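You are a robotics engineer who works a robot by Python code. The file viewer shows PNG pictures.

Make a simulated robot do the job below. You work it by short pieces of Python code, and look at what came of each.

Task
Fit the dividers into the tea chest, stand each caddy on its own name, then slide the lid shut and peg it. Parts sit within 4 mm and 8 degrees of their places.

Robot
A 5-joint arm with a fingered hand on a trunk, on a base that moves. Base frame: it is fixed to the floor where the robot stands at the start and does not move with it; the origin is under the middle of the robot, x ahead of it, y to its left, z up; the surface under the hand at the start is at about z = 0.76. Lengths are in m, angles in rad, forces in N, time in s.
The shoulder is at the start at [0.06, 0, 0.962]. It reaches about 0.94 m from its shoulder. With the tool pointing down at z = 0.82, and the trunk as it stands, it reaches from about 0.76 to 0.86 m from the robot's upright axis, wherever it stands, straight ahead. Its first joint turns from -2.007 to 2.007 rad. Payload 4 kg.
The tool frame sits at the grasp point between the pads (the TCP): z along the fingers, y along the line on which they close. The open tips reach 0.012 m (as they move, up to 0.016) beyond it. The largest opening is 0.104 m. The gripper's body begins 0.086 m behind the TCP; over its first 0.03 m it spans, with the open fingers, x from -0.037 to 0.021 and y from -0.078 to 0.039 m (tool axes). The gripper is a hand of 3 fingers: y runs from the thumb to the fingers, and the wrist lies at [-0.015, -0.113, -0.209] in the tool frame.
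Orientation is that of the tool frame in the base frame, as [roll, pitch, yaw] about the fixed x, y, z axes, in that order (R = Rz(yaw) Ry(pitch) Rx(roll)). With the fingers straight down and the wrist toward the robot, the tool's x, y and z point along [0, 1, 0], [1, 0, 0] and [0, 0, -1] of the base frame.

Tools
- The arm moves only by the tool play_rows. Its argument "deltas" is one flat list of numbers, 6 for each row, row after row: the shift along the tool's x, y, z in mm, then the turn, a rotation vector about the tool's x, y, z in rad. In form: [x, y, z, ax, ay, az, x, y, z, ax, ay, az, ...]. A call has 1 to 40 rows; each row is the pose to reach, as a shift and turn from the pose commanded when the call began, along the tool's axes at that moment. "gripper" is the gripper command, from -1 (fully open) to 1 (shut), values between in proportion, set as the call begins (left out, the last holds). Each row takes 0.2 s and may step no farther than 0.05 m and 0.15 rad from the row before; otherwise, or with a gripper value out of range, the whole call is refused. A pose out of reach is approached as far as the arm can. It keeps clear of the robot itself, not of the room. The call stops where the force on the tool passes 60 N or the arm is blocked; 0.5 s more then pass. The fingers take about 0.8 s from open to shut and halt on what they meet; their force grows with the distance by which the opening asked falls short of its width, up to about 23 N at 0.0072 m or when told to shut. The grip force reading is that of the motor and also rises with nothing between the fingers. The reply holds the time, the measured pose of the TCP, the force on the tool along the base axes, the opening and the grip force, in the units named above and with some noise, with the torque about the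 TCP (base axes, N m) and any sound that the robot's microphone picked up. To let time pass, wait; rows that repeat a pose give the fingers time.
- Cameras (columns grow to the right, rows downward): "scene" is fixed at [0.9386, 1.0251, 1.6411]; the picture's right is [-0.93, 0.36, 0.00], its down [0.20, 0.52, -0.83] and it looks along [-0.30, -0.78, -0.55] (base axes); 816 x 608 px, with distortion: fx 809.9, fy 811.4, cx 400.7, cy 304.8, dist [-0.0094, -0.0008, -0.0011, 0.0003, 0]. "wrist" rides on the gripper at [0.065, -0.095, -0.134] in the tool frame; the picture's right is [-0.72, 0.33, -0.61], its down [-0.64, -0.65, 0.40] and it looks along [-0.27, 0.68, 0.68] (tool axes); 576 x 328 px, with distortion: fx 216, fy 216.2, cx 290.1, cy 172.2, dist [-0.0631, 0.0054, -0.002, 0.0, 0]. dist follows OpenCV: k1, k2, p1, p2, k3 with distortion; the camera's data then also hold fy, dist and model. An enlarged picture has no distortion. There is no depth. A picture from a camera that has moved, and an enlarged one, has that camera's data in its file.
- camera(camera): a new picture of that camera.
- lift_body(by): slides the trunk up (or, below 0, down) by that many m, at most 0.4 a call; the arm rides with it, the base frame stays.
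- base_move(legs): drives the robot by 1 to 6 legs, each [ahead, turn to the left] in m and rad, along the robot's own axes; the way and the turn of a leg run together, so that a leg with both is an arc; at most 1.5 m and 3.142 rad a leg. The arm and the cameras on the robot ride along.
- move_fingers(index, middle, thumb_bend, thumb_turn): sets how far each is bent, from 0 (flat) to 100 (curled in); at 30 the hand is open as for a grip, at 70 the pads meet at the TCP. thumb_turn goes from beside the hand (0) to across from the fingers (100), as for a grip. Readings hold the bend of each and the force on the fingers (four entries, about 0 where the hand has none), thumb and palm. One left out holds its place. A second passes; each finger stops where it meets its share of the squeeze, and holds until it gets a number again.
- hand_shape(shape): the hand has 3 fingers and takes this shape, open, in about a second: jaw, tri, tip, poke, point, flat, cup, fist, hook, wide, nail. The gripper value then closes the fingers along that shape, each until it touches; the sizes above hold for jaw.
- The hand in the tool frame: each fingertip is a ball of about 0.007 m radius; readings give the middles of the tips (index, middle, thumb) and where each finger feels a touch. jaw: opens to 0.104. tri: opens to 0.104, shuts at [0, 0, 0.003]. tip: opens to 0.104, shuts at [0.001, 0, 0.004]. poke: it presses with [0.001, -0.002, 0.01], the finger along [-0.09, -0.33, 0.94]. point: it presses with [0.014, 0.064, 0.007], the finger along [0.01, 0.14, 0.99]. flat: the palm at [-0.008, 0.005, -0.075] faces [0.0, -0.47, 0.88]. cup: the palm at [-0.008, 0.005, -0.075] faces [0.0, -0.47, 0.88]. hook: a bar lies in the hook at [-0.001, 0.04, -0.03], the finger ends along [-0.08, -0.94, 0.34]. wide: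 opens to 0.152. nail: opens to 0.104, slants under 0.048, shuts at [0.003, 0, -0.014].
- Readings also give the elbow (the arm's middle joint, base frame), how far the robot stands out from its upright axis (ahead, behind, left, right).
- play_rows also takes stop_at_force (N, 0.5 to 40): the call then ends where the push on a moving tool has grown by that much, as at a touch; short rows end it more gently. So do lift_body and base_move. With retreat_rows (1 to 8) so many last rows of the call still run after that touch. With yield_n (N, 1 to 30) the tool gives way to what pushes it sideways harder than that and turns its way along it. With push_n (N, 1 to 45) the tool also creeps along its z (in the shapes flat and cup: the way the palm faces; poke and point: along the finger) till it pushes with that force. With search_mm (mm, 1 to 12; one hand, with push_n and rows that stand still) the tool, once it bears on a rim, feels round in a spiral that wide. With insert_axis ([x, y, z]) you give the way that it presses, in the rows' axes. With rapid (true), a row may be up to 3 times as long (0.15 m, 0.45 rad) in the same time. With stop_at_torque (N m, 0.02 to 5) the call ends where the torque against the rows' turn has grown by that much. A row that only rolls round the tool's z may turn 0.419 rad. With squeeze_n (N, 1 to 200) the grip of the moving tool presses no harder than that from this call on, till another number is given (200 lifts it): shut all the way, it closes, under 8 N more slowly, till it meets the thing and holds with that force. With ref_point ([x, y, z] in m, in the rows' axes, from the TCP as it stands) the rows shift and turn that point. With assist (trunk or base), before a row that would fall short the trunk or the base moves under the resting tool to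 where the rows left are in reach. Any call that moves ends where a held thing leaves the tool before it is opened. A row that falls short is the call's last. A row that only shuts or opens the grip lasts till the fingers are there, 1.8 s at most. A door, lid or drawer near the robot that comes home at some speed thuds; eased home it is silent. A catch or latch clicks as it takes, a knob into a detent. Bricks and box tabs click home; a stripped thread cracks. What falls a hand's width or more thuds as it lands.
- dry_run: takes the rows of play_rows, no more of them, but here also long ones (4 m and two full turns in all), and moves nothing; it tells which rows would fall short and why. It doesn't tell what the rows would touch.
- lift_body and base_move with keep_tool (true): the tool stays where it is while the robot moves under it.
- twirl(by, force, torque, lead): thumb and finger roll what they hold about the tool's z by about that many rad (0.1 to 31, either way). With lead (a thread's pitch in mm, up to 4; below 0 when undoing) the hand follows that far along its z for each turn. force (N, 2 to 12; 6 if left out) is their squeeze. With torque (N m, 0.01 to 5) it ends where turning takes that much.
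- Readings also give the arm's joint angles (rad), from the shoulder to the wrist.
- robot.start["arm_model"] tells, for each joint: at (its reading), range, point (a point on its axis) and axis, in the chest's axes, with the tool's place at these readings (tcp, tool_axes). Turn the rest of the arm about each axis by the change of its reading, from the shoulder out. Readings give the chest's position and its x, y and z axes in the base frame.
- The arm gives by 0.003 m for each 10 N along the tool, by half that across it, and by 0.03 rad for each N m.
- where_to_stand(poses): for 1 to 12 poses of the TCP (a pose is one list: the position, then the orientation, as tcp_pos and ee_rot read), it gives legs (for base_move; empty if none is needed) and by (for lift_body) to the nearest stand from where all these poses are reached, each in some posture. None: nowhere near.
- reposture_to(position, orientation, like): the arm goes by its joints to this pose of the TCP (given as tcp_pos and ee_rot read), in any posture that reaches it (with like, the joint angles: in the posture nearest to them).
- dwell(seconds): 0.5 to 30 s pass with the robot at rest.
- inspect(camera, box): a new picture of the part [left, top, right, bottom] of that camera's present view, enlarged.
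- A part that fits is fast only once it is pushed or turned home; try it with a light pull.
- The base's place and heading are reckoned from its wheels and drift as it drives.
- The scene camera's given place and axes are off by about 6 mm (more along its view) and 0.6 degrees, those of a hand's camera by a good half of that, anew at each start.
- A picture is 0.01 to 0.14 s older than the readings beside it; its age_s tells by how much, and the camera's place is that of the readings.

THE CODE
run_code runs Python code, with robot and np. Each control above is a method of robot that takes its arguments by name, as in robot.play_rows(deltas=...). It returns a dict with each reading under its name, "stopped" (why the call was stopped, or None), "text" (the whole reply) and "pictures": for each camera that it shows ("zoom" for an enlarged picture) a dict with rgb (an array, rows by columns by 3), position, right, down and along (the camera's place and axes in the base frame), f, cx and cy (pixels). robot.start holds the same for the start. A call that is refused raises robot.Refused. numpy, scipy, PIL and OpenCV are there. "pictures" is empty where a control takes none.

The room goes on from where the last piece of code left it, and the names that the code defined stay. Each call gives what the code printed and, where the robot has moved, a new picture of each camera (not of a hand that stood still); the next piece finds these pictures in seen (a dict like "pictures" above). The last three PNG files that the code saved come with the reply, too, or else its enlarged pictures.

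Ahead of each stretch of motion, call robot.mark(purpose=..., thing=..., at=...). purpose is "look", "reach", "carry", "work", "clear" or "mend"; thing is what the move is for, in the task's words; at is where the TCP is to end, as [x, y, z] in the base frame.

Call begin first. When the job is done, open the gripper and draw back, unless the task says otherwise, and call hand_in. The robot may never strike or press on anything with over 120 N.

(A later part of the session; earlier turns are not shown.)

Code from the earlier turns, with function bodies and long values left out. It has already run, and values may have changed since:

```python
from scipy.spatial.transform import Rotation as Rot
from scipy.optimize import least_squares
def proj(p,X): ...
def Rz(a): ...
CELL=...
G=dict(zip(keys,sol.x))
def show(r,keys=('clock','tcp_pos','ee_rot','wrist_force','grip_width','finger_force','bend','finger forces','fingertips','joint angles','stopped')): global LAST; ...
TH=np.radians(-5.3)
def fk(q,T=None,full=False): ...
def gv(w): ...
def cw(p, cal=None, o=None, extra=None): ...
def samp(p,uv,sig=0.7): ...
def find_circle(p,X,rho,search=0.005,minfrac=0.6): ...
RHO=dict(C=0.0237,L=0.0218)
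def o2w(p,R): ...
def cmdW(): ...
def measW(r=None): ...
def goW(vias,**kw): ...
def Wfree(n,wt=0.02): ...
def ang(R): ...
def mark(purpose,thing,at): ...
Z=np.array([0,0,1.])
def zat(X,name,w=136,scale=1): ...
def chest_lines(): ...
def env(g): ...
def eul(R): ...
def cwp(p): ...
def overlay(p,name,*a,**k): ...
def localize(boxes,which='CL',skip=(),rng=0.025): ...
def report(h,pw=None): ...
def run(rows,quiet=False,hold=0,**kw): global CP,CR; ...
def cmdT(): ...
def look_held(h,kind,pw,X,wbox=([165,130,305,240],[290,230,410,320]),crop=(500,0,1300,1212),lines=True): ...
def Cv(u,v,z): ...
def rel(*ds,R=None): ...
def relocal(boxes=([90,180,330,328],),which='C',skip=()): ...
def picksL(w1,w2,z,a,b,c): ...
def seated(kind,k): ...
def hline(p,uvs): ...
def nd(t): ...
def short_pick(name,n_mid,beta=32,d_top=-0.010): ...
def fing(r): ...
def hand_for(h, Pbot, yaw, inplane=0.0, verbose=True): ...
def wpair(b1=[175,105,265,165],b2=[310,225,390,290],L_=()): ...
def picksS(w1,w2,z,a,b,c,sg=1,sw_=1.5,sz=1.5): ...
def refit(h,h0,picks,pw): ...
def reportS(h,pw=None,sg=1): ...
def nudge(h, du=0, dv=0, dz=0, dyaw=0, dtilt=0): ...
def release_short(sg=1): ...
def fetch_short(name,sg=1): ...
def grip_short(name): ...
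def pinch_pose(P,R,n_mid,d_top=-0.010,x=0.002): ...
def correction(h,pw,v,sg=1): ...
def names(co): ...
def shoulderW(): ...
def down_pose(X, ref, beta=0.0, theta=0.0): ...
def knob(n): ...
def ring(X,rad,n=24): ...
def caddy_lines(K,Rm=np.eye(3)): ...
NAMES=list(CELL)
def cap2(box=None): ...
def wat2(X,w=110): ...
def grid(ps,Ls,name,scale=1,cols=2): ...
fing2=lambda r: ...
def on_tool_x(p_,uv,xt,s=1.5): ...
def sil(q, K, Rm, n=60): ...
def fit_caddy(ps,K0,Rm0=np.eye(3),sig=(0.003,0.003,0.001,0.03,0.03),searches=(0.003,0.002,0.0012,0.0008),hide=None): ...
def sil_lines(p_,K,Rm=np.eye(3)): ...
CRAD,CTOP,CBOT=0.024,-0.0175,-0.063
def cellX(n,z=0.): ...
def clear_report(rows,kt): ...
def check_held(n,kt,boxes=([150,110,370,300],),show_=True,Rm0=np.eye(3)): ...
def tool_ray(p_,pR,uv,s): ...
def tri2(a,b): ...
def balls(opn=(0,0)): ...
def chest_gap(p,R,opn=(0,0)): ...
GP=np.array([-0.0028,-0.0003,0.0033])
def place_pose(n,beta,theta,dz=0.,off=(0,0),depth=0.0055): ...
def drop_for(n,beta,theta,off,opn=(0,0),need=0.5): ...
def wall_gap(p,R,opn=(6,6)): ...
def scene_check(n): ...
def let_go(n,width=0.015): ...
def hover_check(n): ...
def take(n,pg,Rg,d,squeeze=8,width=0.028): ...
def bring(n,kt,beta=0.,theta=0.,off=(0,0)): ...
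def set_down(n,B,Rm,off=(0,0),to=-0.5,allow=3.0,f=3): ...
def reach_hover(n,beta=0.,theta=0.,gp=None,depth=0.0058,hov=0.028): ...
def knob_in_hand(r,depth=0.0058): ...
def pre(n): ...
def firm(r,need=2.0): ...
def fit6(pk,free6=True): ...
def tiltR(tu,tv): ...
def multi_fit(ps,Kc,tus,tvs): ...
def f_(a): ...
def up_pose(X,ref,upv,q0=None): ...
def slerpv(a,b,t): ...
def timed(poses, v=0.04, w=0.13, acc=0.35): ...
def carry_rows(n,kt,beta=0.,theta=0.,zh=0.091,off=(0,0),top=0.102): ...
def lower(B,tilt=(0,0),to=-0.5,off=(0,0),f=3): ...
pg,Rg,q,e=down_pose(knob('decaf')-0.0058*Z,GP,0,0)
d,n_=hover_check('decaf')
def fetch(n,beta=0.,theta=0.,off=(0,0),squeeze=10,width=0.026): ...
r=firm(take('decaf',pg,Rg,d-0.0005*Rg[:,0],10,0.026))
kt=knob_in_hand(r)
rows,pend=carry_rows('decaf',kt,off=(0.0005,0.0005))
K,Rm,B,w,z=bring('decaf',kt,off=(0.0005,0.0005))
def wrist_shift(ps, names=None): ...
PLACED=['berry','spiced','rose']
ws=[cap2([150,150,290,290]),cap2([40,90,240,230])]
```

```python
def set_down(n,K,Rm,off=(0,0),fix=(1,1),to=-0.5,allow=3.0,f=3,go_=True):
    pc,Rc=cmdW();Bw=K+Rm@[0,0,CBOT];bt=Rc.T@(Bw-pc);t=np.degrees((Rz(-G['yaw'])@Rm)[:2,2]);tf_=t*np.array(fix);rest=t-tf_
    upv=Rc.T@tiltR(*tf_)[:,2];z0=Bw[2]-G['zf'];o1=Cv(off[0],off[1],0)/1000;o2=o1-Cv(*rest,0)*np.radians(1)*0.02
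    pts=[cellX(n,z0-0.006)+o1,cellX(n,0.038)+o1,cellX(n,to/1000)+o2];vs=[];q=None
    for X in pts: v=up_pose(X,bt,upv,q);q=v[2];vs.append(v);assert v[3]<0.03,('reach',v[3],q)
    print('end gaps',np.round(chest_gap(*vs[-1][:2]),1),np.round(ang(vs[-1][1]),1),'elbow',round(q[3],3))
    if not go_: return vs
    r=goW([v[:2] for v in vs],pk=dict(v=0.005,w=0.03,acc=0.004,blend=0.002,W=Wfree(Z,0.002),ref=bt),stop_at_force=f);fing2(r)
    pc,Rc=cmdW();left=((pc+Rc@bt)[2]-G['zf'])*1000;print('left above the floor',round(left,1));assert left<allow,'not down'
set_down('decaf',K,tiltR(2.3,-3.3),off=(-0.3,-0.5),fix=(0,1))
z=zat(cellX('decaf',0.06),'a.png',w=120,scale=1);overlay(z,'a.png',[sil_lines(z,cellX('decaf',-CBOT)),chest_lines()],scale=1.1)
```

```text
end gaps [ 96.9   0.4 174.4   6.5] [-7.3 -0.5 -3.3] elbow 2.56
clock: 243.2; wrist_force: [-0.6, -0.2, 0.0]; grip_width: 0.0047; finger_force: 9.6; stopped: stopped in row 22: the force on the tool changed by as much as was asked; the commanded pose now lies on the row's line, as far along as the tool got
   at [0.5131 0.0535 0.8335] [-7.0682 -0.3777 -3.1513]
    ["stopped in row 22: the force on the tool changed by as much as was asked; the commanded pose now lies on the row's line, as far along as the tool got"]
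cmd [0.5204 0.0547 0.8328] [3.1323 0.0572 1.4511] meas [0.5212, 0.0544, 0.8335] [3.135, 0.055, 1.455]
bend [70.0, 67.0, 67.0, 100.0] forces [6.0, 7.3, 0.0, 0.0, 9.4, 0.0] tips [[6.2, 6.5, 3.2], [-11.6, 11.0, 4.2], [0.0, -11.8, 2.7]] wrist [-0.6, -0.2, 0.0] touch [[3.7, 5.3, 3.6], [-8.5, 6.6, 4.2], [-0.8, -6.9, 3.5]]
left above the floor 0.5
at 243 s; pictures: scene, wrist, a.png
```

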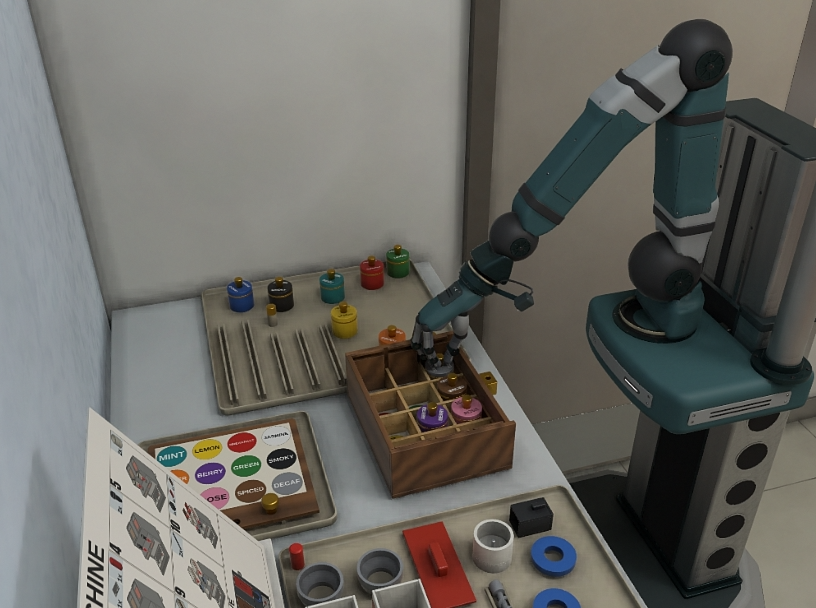

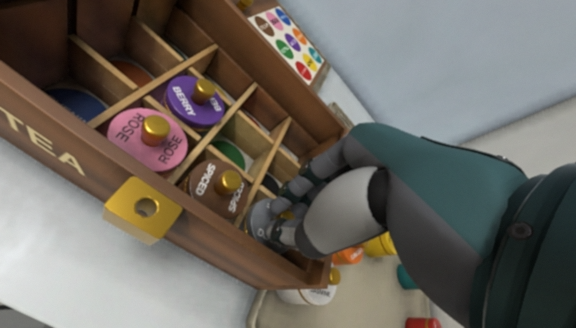

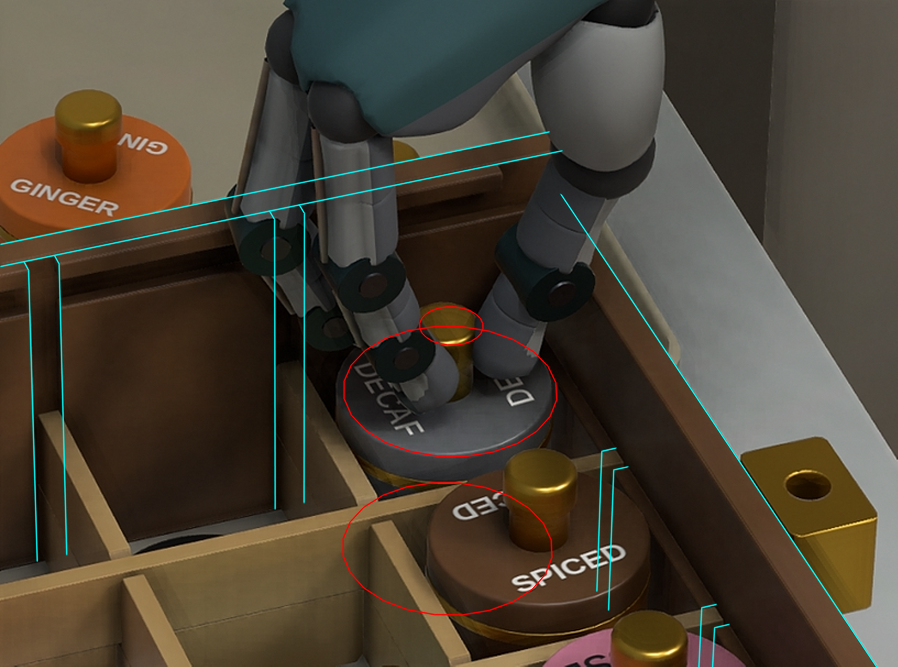

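```python
PLACED.append('decaf');pre('smoky')
let_go('decaf',0.0135)
K,Rm,B,w,z=fetch('smoky',theta=-1.5,off=(0,0),squeeze=9)
```

```text
smoky scene offset [ 0.3 -0.6  0. ] (61, 69)
clock: 244.3; stopped: None
bend [65.0, 64.0, 65.0, 100.0] forces [0.1, 0.0, 0.0, 0.1, 0.1, 0.1] tips [[6.3, 13.4, 4.1], [-11.1, 14.5, 4.1], [-0.2, -15.2, 3.3]] wrist [-0.1, -0.5, 0.6] touch []
wall gap 62.5 q [ 0.57  0.74  1.37  0.38 -0.04]
clock: 247.7; stopped: None
smoky wrist offset [ 0.6 -2.9 -2.2] (60, 68)
clock: 248.9; stopped: None
clock: 250.0; stopped: None
bend [67.0, 68.0, 67.0, 100.0] forces [4.1, 2.8, 0.0, 0.1, 5.9, 0.1] tips [[5.4, 11.2, 3.8], [-10.9, 9.1, 3.4], [-0.1, -12.7, 3.3]] wrist [0.0, 1.0, 0.0] touch [[4.0, 6.2, 5.2], [-7.7, 6.2, 4.8], [-0.4, -6.4, 4.1]]
width 0.0057
kt [-2.9  0.2 -2. ]
clock: 253.8; stopped: None
bend [67.0, 68.0, 67.0, 100.0] forces [5.3, 3.5, 0.1, 0.0, 7.5, 0.1] tips [[5.4, 11.2, 3.8], [-11.7, 9.9, 3.9], [0.1, -12.1, 3.0]] wrist [1.1, 0.9, 0.1] touch [[2.9, 7.3, 3.1], [-8.3, 6.2, 3.9], [-1.3, -5.4, 4.1]]
bottom over the cell (u,v,z) [-0.3  0.3 92.7] tilt of the top (u,v) [2.1 0.8] inliers (108, 140) knob in hand [-1.6  2.2 -3.7]
at 254 s; pictures: scene, wrist, c.png, b.png, a.png
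```

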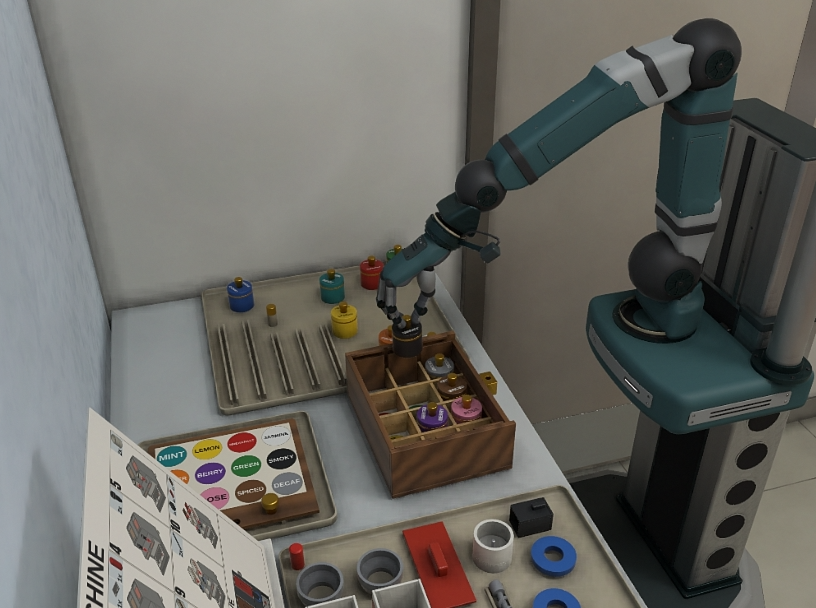

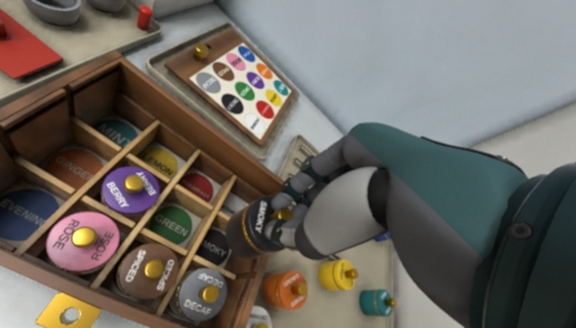

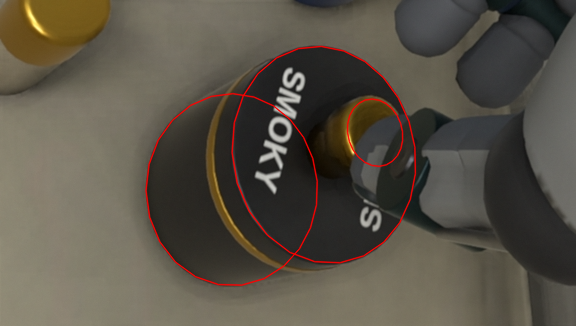

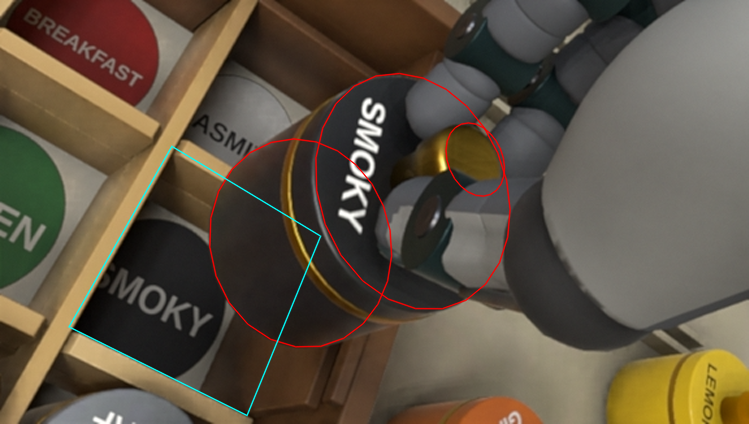

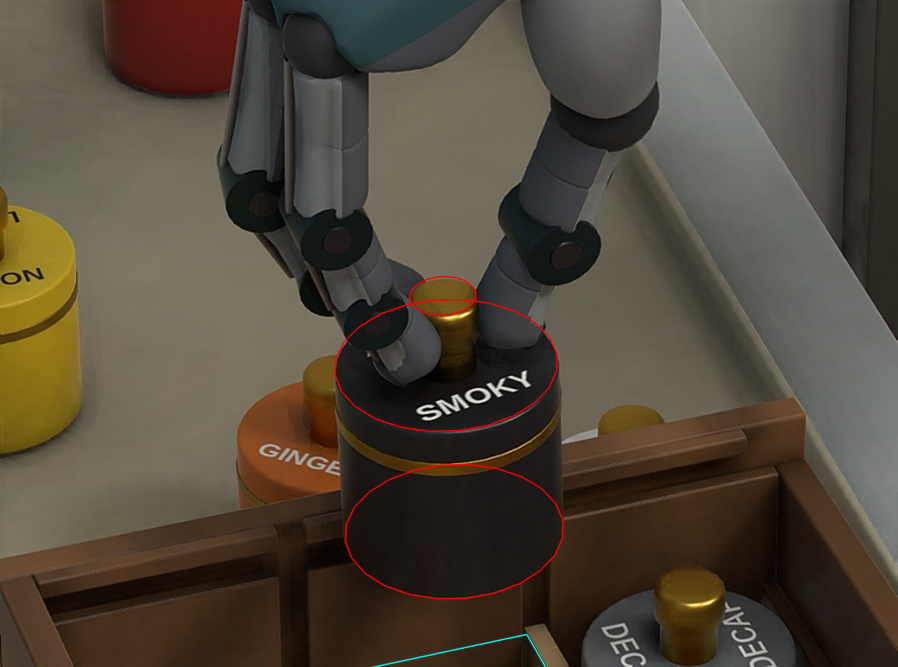

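```python
set_down('smoky',K,Rm,off=(0,-0.3),fix=(0.8,0));PLACED.append('smoky')
pre('ginger')
let_go('smoky',0.0145)
K,Rm,B,w,z=fetch('ginger',theta=3.5,off=(0,-0.0003),squeeze=9)
```

```text
end gaps [ 43.6  49.1 177.1   4.7] [-9.1 -1.7 -1.3] elbow 2.412
clock: 258.7; wrist_force: [-0.4, -0.7, 0.9]; grip_width: 0.0082; finger_force: 8.7; stopped: stopped in row 20: the force on the tool changed by as much as was asked; the commanded pose now lies on the row's line, as far along as the tool got
   at [0.5661 0.0493 0.8334] [-9.0163 -1.7528 -1.3751]
    ["stopped in row 20: the force on the tool changed by as much as was asked; the commanded pose now lies on the row's line, as far along as the tool got"]
cmd [0.5752 0.0514 0.8324] [3.1118 0.0229 1.4193] meas [0.5742, 0.0506, 0.8334] [3.111, 0.024, 1.421]
bend [68.0, 68.0, 66.0, 100.0] forces [5.8, 5.2, 0.1, 0.1, 8.3, 0.0] tips [[5.4, 11.2, 3.8], [-10.8, 8.6, 4.1], [0.1, -12.1, 3.0]] wrist [-0.4, -0.7, 0.9] touch [[2.9, 8.0, 4.6], [-6.9, 6.4, 4.7], [-1.3, -7.7, 3.0]]
left above the floor 1.1
ginger scene offset [ 0.1  0.3 -0. ] (37, 65)
clock: 259.4; stopped: None
bend [65.0, 66.0, 65.0, 100.0] forces [0.1, 0.0, 0.1, 0.0, 0.1, 0.0] tips [[5.8, 14.5, 4.0], [-10.2, 11.8, 4.1], [0.3, -14.9, 2.3]] wrist [0.5, -0.4, 0.3] touch []
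wall gap 278.2 q [0.37 0.15 2.33 0.01 0.1 ]
clock: 261.5; stopped: None
ginger wrist offset [ 1.6 -0.6 -1.4] (73, 79)
clock: 262.6; stopped: None
clock: 263.9; stopped: None
bend [69.0, 68.0, 66.0, 100.0] forces [2.5, 3.7, 0.0, 0.0, 5.4, 0.0] tips [[5.5, 8.8, 4.0], [-9.9, 8.7, 3.6], [-0.3, -13.4, 3.4]] wrist [0.8, -0.5, 0.4] touch [[2.5, 5.0, 3.6], [-7.6, 6.0, 4.9], [-0.9, -8.3, 3.3]]
width 0.007
kt [-2.5 -0.8 -2. ]
clock: 267.0; stopped: None
bend [69.0, 68.0, 66.0, 100.0] forces [3.8, 5.4, 0.0, 0.0, 8.6, 0.0] tips [[5.8, 7.9, 3.0], [-10.7, 9.5, 4.3], [0.2, -12.9, 3.5]] wrist [0.1, -0.3, -0.4] touch [[3.4, 5.1, 4.1], [-8.3, 6.1, 5.3], [-0.4, -7.5, 3.3]]
bottom over the cell (u,v,z) [-1.3  1.1 91.3] tilt of the top (u,v) [ 2.9 -1.7] inliers (93, 126) knob in hand [-3.3  0.9 -2.2]
at 267 s; pictures: scene, wrist, c.png, b.png, a.png
```

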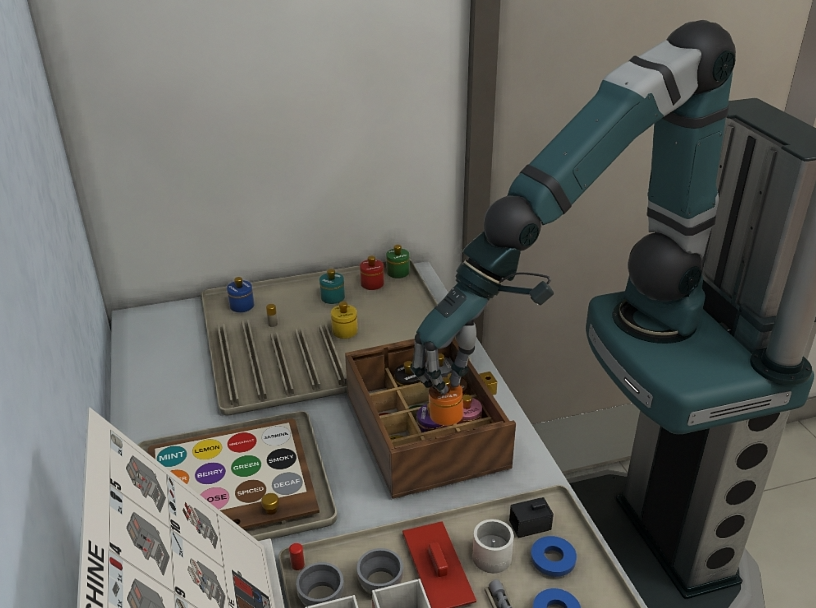

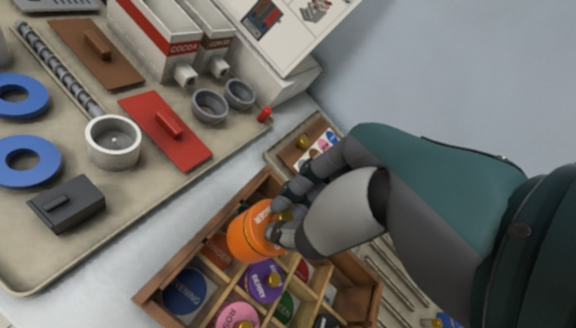

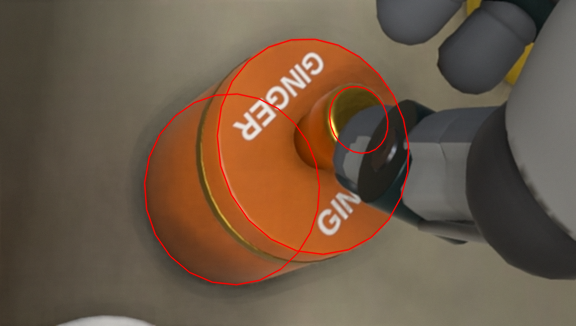

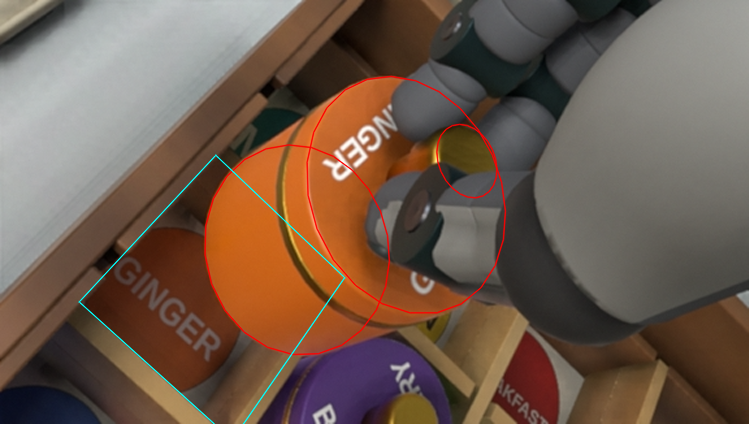

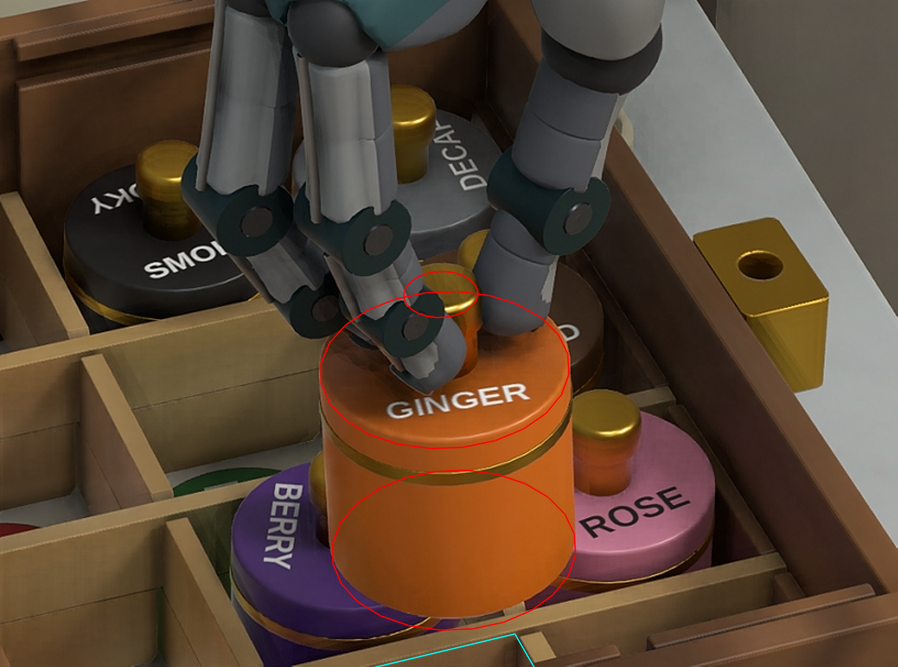

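```python
def fit_caddy2(w,z,K0,Rm0=np.eye(3),circ=(),searches=(0.003,0.002,0.0012,0.0008)):
    # as fit_caddy, with the hand's own small pose error as unknowns, tied to name circles where seen
    sig=np.array((0.003,0.003,0.0015,0.04,0.04,0.0012,0.0012,0.001));x_=np.zeros(8);qw,qz=cwp(w),cwp(z)
    pose=lambda a:(K0+a[:3]+a[5:8],Rot.from_rotvec([a[3],a[4],0]).as_matrix()@Rm0)
    def sh(q,a): q=dict(q);q['position']=q['position']+a[5:8];return q
    for sr in searches:
        K,Rm=pose(x_);data=[]
        for p_,q,isw in ((w,sh(qw,x_),1),(z,qz,0)):
            P,uv,nn=sil(q,K,Rm);k=q['f']/((K-0.04*Z-q['position'])@q['along']);ss=np.linspace(-sr,sr,41)*k
            I=samp(p_,uv[:,None]+nn[:,None]*ss[None,:,None]);ok=~np.isnan(I).any((1,2))
            g=np.nan_to_num(np.linalg.norm(np.gradient(np.sqrt(np.clip(I,0,None)+4),axis=1),axis=2));kk=g.argmax(1);gm=g.max(1)
            wt=np.clip(g/(gm[:,None]+1e-9)-0.6,0,None)*(np.abs(np.arange(41)[None]-kk[:,None])<8);s_=(wt*ss).sum(1)/(wt.sum(1)+1e-9)
            ok&=(kk>0)&(kk<40)&(gm>0.25*np.median(gm[ok]));data.append((isw,P[ok],(uv+nn*s_[:,None])[ok],nn[ok],k))
        def f(a):
            K,Rm=pose(a);o=[((proj(sh(qw,a) if isw else qz,P@Rm.T+K)-t)*nn).sum(1)/k/0.0003 for isw,P,t,nn,k in data]
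            c=[(proj(sh(q,a),X)[0]-uv)/(q['f']/np.linalg.norm(X-q['position']))/0.0004 for q,uv,X in circ]
            return np.concatenate(o+c+[a/sig])
        s=least_squares(f,x_,loss='cauchy',x_scale=sig);x_=s.x
    K,Rm=pose(x_);m=sum(len(d[1]) for d in data);return K,Rm,(int((np.abs(s.fun[:m])<1.2).sum()),m),x_[5:8]
def circ_obs():
    out=[];q0=cw(cap2())
    for n in NAMES:
        if n in PLACED: continue
        X=cellX(n);u,v=proj(q0,X)[0]
        if not(10<u<330 and 10<v<320): continue
        p_=wat2(X,110);f=find_circle(p_,X,RHO['C'],0.003,0.45)
        if f is not None and abs(f[2]-RHO['C'])<0.0006: out.append((cwp(p_),f[0],X));print('  ',n,np.round(Rz(-G['yaw'])@(f[1]-X)*1000,1)[:2],end=';')
    print();return out
def check_held(n,kt,Rm0=None):
    pc,Rc=cmdW();K0=pc+Rc@kt;Rm0=Rot.from_rotvec(0.03*np.cross(Z,Rc[:,1])).as_matrix() if Rm0 is None else Rm0
    circ=circ_obs();w=wat2(K0-0.03*Z,170);z=zat(K0-0.02*Z,'a.png',w=120,scale=1)
    K,Rm,n_,dw=fit_caddy2(w,z,K0,Rm0,circ)
    B=Rz(-G['yaw'])@(K+Rm@[0,0,CBOT]-cellX(n))*1000
    print('bottom over the cell (u,v,z)',np.round(B,1),'tilt of the top (u,v)',np.round(np.degrees((Rz(-G['yaw'])@Rm)[:2,2]),1),'inliers',n_,'hand off by',np.round(Rz(-G['yaw'])@dw*1000,1),'knob in hand',np.round(Rc.T@(K-dw-pc)*1000,1))
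    a,b=CELL[n];p_=G['p'];hs=p_/2-G['td']/2;c4=[env(G)['C'](a*p_+i*hs,b*p_+j*hs,G['dh']) for i,j in((1,1),(1,-1),(-1,-1),(-1,1))];cl=np.array([(c4[i],c4[(i+1)%4]) for i in range(4)])
    overlay(w,'b.png',[sil_lines(w,K,Rm)-dw,cl-dw],scale=1.3);overlay(z,'a.png',[sil_lines(w,K,Rm),cl],scale=0.9)
    return K,Rm,B,w,z
print(RHO)
K,Rm,B,w,z=check_held('ginger',np.array([-0.003,0.0005,-0.0025]))
```

```text
{'C': 0.0237, 'L': 0.0218}
   lemon [-2.5  1.5];   breakfast [0.1 2. ];   green [0.4 2. ];   evening [0.2 2.8];
bottom over the cell (u,v,z) [-1.8 -1.2 92. ] tilt of the top (u,v) [ 2.3 -1.5] inliers (123, 132) hand off by [-0.1 -2.5 -0.3] knob in hand [-2.7 -0.  -3.2]
at 267 s; pictures: b.png, a.png
```

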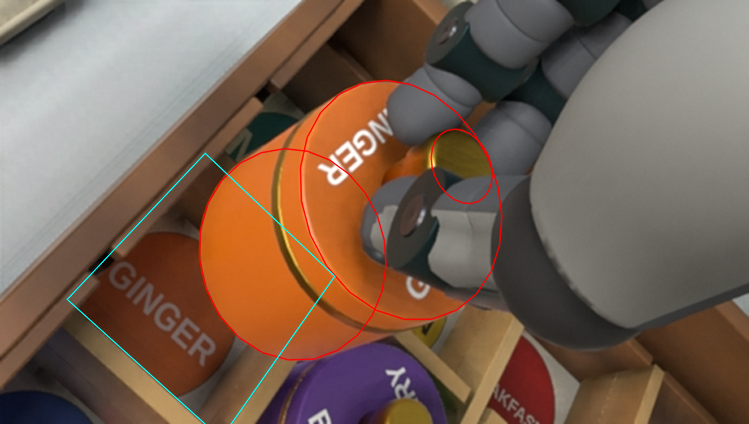

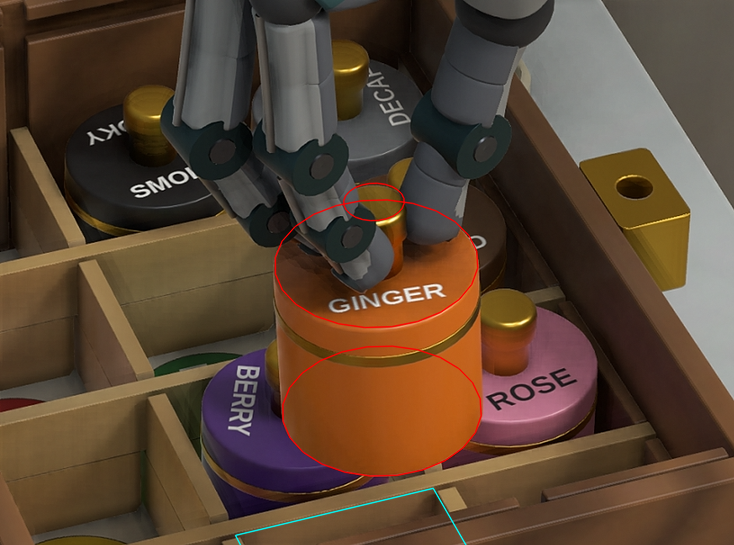

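```python
set_down('ginger',K,Rm,off=(0,-0.9),fix=(0.8,0));PLACED.append('ginger')
pre('evening')
let_go('ginger',0.0145)
K,Rm,B,w,z=fetch('evening',theta=3.5,off=(0.0005,0.0),squeeze=9)
```

```text
end gaps [ 38.8  51.3   4.1 179.1] [ 7.3 -1.8  3.2] elbow 2.367
clock: 271.1; wrist_force: [1.0, 0.3, 1.0]; grip_width: 0.006; finger_force: 9.2; stopped: None
   at [0.5772 0.222  0.8316] [ 7.2557 -1.6955  3.2659]
bend [70.0, 68.0, 66.0, 100.0] forces [4.9, 6.7, 0.1, 0.0, 8.7, 0.0] tips [[5.8, 7.9, 3.0], [-10.6, 9.5, 3.6], [0.2, -12.9, 3.5]] wrist [1.0, 0.3, 1.0] touch [[2.6, 5.4, 3.7], [-8.3, 6.6, 3.8], [-1.4, -8.4, 3.9]]
left above the floor -0.5
evening scene offset [ 0.2 -0.4  0. ] (70, 80)
clock: 272.1; stopped: None
bend [65.0, 65.0, 65.0, 100.0] forces [0.1, 0.0, 0.1, 0.0, 0.0, 0.0] tips [[5.7, 12.8, 3.8], [-11.1, 14.3, 4.4], [0.2, -16.3, 3.2]] wrist [0.7, 0.2, -0.5] touch []
wall gap 33.9 q [0.55 1.01 0.89 0.6  0.1 ]
clock: 276.6; stopped: None
evening wrist offset [-0.2 -3.8 -1. ] (64, 73)
Traceback (most recent call last):
  File "code140", line 4, in <module>
    K,Rm,B,w,z=fetch('evening',theta=3.5,off=(0.0005,0.0),squeeze=9)
               ~~~~~^^^^^^^^^^^^^^^^^^^^^^^^^^^^^^^^^^^^^^^^^^^^^^^^
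  File "code133", line 3, in fetch
    assert np.linalg.norm(d)<0.0035 and n_[0]>0.5*n_[1],'look first'
           ^^^^^^^^^^^^^^^^^^^^^^^^^^^^^^^^^^^^^^^^^^^^
AssertionError: look first
at 277 s; pictures: scene, wrist, c.png
```

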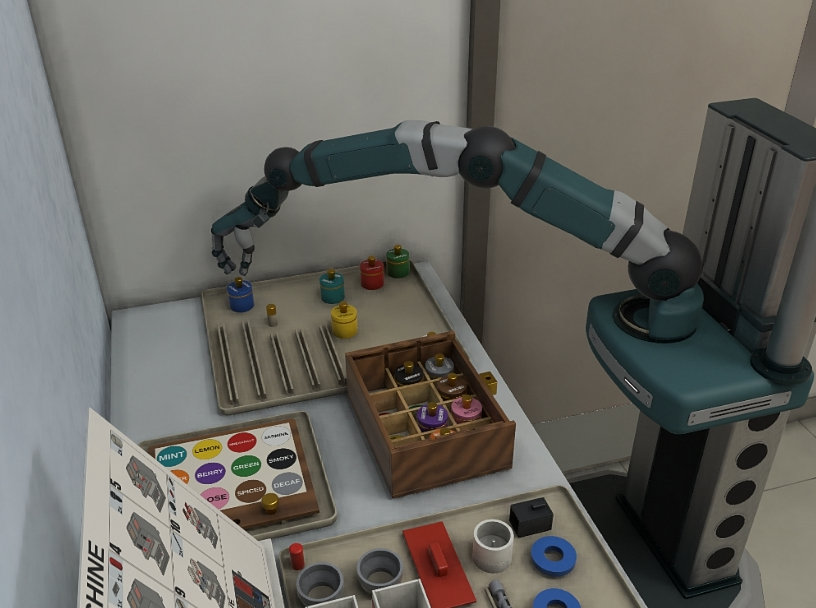

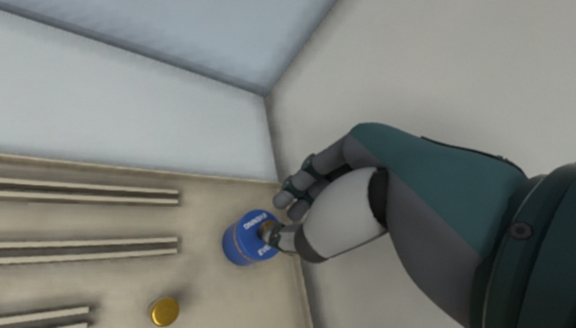

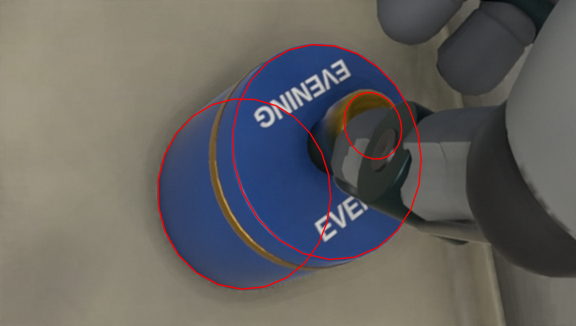

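```python
n='evening';d,n_=hover_check(n);pg,Rg=down_pose(knob(n)-0.0058*Z,GP,0,3.5)[:2]
r=firm(take(n,pg,Rg,0.9*d,9,0.026));kt=knob_in_hand(r)
K,Rm,B,w,z=bring(n,kt,0,3.5,(0.0005,0.0))
```

```text
evening wrist offset [-0.2 -3.8 -1. ] (64, 71)
clock: 277.9; stopped: None
clock: 279.0; stopped: None
bend [68.0, 69.0, 64.0, 100.0] forces [1.0, 0.8, 0.1, 0.0, 1.9, 0.0] tips [[6.0, 11.0, 2.9], [-10.3, 8.2, 3.5], [0.3, -14.5, 2.4]] wrist [0.1, 0.2, 0.1] touch [[2.9, 6.8, 4.3], [-7.2, 4.3, 5.7], [0.7, -9.6, 2.6]]
width 0.0107
clock: 279.5; stopped: None
bend [68.0, 69.0, 65.0, 100.0] forces [4.1, 1.5, 0.0, 0.0, 5.6, 0.1] tips [[5.9, 9.6, 4.3], [-10.8, 9.1, 4.2], [-0.6, -13.8, 2.7]] wrist [-0.3, -0.1, -0.2] touch [[2.7, 6.1, 4.3], [-7.4, 5.3, 4.6], [-1.4, -7.6, 2.9]]
clock: 284.2; stopped: None
bend [69.0, 69.0, 66.0, 100.0] forces [6.2, 3.7, 0.1, 0.1, 7.6, 0.0] tips [[5.7, 9.2, 3.4], [-10.5, 7.3, 4.4], [-1.3, -13.1, 3.4]] wrist [0.1, -0.1, -0.8] touch [[2.9, 5.9, 4.4], [-7.0, 4.6, 4.7], [-0.7, -7.7, 3.8]]
   mint [-0.7 -1.7];   lemon [1.3 3.7];   green [-0.5 -1.5];
bottom over the cell (u,v,z) [-0.3  4.3 91.4] tilt of the top (u,v) [ 2.2 -1.4] inliers (123, 137) hand off by [ 1.1  0.8 -0.2] knob in hand [-0.6  0.1 -2.5]
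at 284 s; pictures: scene, wrist, c.png, b.png, a.png
```

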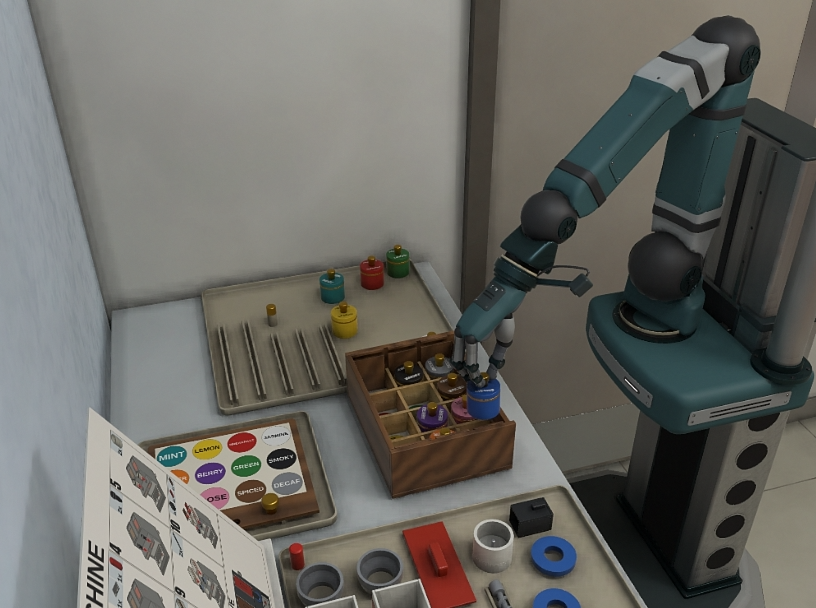

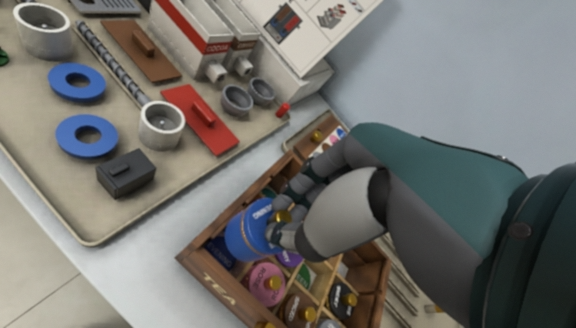

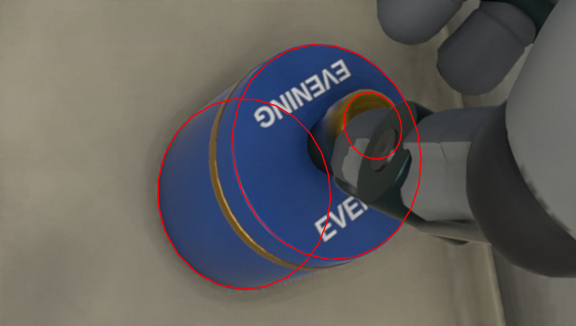

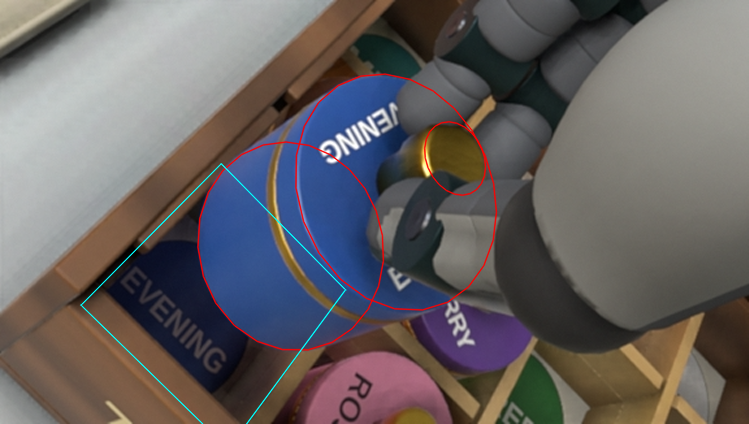

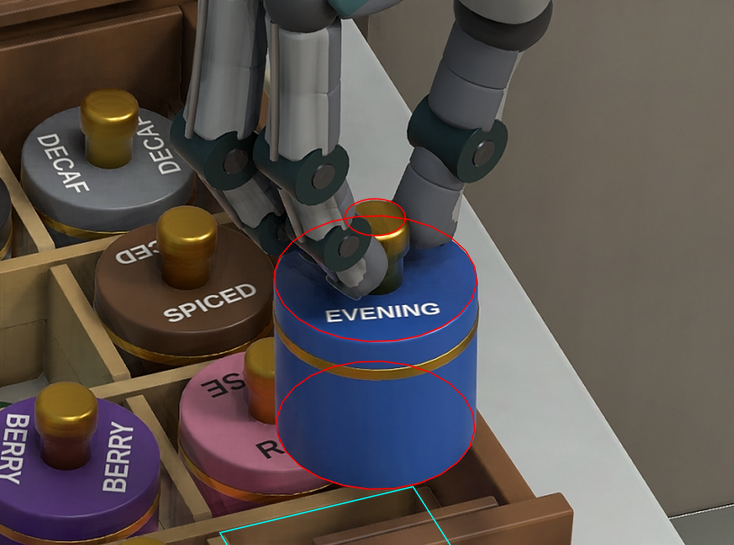

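```python
set_down('evening',K,Rm,off=(0.0,-0.8),fix=(0,0));PLACED.append('evening')
z=zat(cellX('evening',0.06),'a.png',w=120,scale=1);overlay(z,'a.png',[sil_lines(z,cellX('evening',-CBOT)),chest_lines()],scale=1.0)
K_,n_,z=scene_check('green')
# the wall beside the green caddy
print([(b,t,round(wall_gap(*down_pose(knob('green')-0.005*Z,GP,b,t)[:2],(5,5)),1),round(wall_gap(*down_pose(knob('green')-0.005*Z,GP,b,t)[:2],(0,0)),1)) for b,t in((0,-6),(-3,-7),(-4,-8),(-5,-9),(-6,-10))])
zw=zat(knob('green')-0.02*Z,'b.png',w=200,scale=1)
def tfi(X): return Rz(TH)@np.array(X)
wl=np.array([(tfi([0.38,y_,0.7575]),tfi([0.9,y_,0.7575])) for y_ in (-0.337,)])
overlay(zw,'b.png',[wl],scale=1.5)
```

```text
end gaps [ 93.9   0.9   9.1 173.8] [7.9 0.  3.5] elbow 2.517
clock: 288.5; wrist_force: [-0.7, 0.0, 2.2]; grip_width: 0.0068; finger_force: 8.9; stopped: None
   at [0.5191 0.2197 0.8333] [ 7.9433 -0.3204  3.5523]
bend [69.0, 69.0, 66.0, 100.0] forces [6.9, 4.1, 0.0, 0.0, 8.2, 0.0] tips [[5.7, 9.2, 3.4], [-10.5, 7.3, 4.4], [-1.3, -13.1, 3.4]] wrist [-0.7, 0.0, 2.2] touch [[2.6, 5.9, 4.1], [-7.3, 3.6, 5.2], [-1.4, -7.5, 2.5]]
left above the floor -0.5
green scene offset [ 0.2 -0.6  0.1] (68, 80)
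[(0, -6, np.float64(3.1), np.float64(4.8)), (-3, -7, np.float64(5.1), np.float64(6.8)), (-4, -8, np.float64(6.5), np.float64(8.1)), (-5, -9, np.float64(7.8), np.float64(9.4)), (-6, -10, np.float64(9.2), np.float64(10.8))]
at 288 s; pictures: scene, wrist, b.png
```

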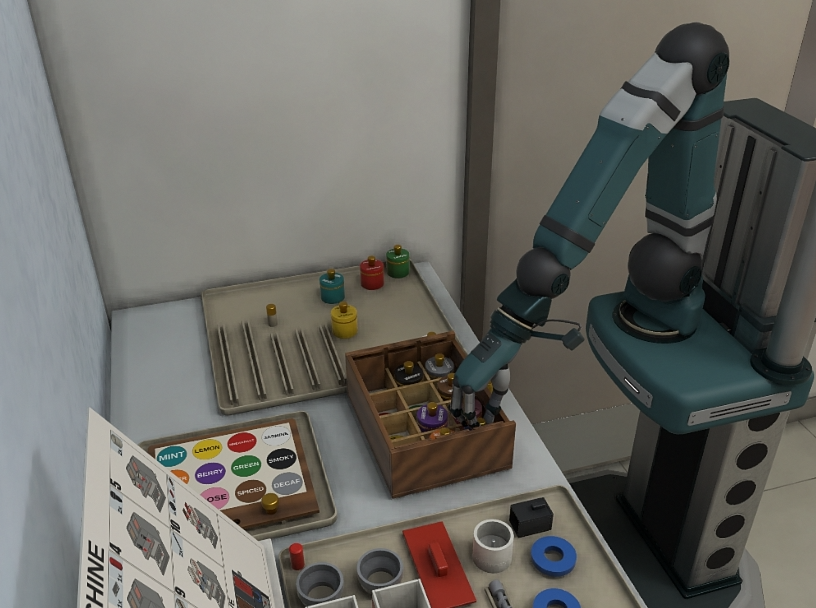

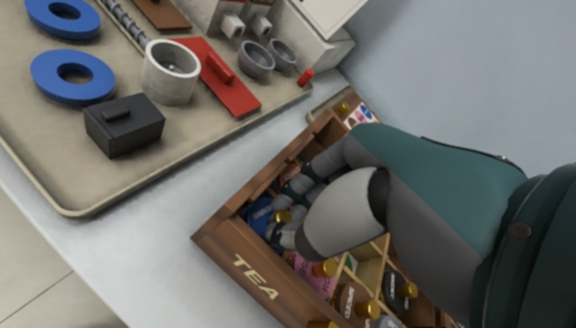

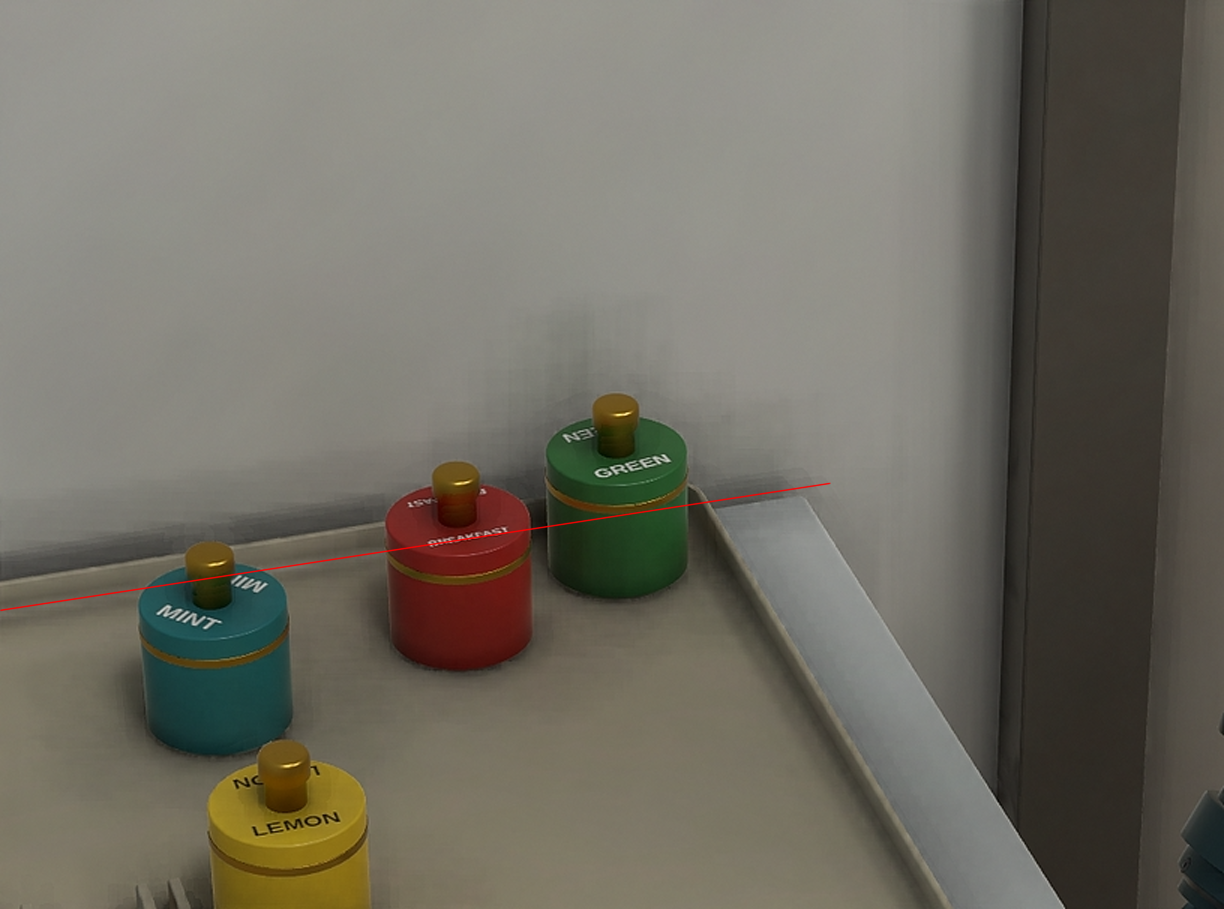

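```python
let_go('evening',0.0135)
pg,Rg=reach_hover('green',-4,-9,depth=0.0063);d,n_=hover_check('green');fing2(LAST)
z=zat(knob('green')+0.05*Z,'a.png',w=136,scale=1.2)
```

```text
clock: 289.2; stopped: None
bend [66.0, 67.0, 64.0, 100.0] forces [0.2, 0.0, 0.1, 0.0, 0.9, 0.0] tips [[4.6, 12.2, 4.1], [-10.9, 10.8, 3.5], [-1.0, -15.6, 3.5]] wrist [1.0, -0.5, 0.6] touch [None, None, [-0.3, -31.5, -10.0]]
wall gap 7.1 q [ 0.91  0.34  2.08 -0.01 -0.24]
clock: 293.4; stopped: None
green wrist offset [-0.3 -3.  -0.6] (67, 76)
bend [65.0, 65.0, 65.0, 100.0] forces [0.0, 0.0, 0.1, 0.1, 0.1, 0.0] tips [[6.2, 12.3, 3.9], [-11.2, 14.5, 4.3], [0.0, -13.8, 2.5]] wrist [0.2, 0.3, 0.3] touch []
at 293 s; pictures: scene, wrist, c.png, a.png
```

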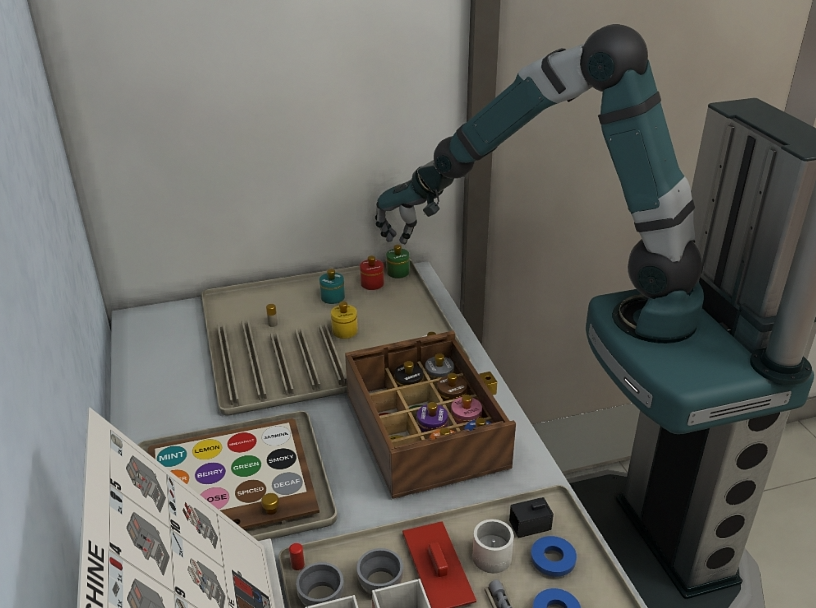

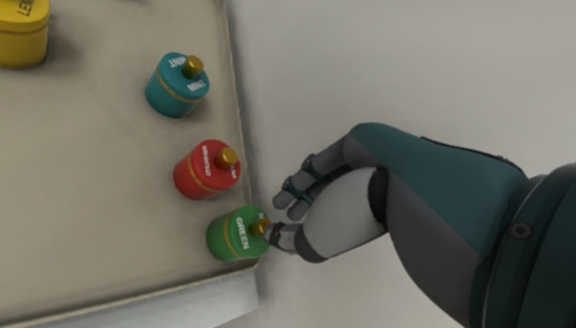

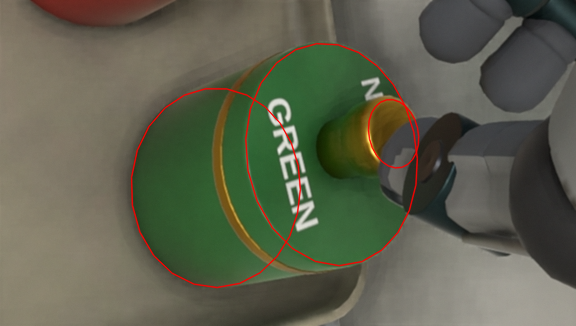

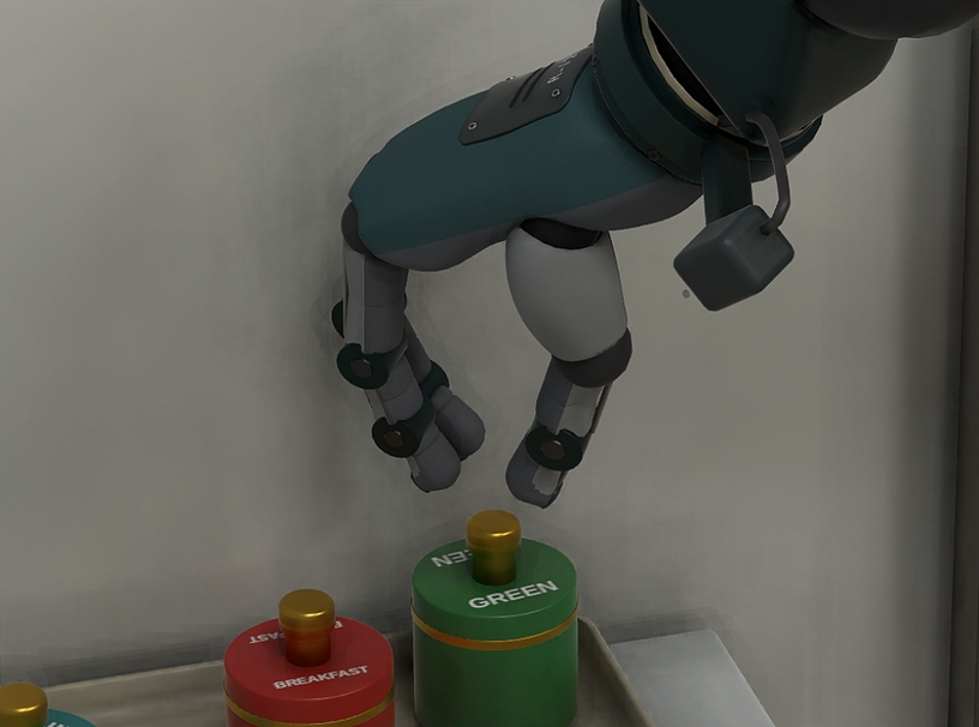

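```python
n='green'
r=goW([(pg+0.85*d,Rg)],gripper=gv(0.024),pk=dict(v=0.005,acc=0.005,W=Wfree(Z,0.002)),stop_at_force=3);fing2(r);assert not r['stopped'] and max(r['finger forces'])<1
r=run([(CP,CR)],gripper=1,squeeze_n=9,quiet=True);fing2(r);r=firm(r);kt=knob_in_hand(r,0.0063)
K,Rm,B,w,z=bring(n,kt,-4,-9,(0,0))
```

```text
clock: 295.1; wrist_force: [-0.1, 0.9, 1.8]; grip_width: 0.0245; finger_force: 0.0; stopped: None
   at [ 0.4433 -0.3351  0.8243] [-46.7742  -4.0447  -9.1673]
bend [61.0, 61.0, 61.0, 100.0] forces [0.0, 0.0, 0.1, 0.0, 1.1, 0.1] tips [[6.2, 19.5, 3.9], [-11.6, 18.9, 3.3], [0.5, -19.8, 2.7]] wrist [-0.1, 0.9, 1.8] touch [None, None, [2.8, -22.2, 12.7]]
Traceback (most recent call last):
  File "code144", line 2, in <module>
    r=goW([(pg+0.85*d,Rg)],gripper=gv(0.024),pk=dict(v=0.005,acc=0.005,W=Wfree(Z,0.002)),stop_at_force=3);fing2(r);assert not r['stopped'] and max(r['finger forces'])<1
                                                                                                                          ^^^^^^^^^^^^^^^^^^^^^^^^^^^^^^^^^^^^^^^^^^^^^^
AssertionError
at 295 s; pictures: scene, wrist
```

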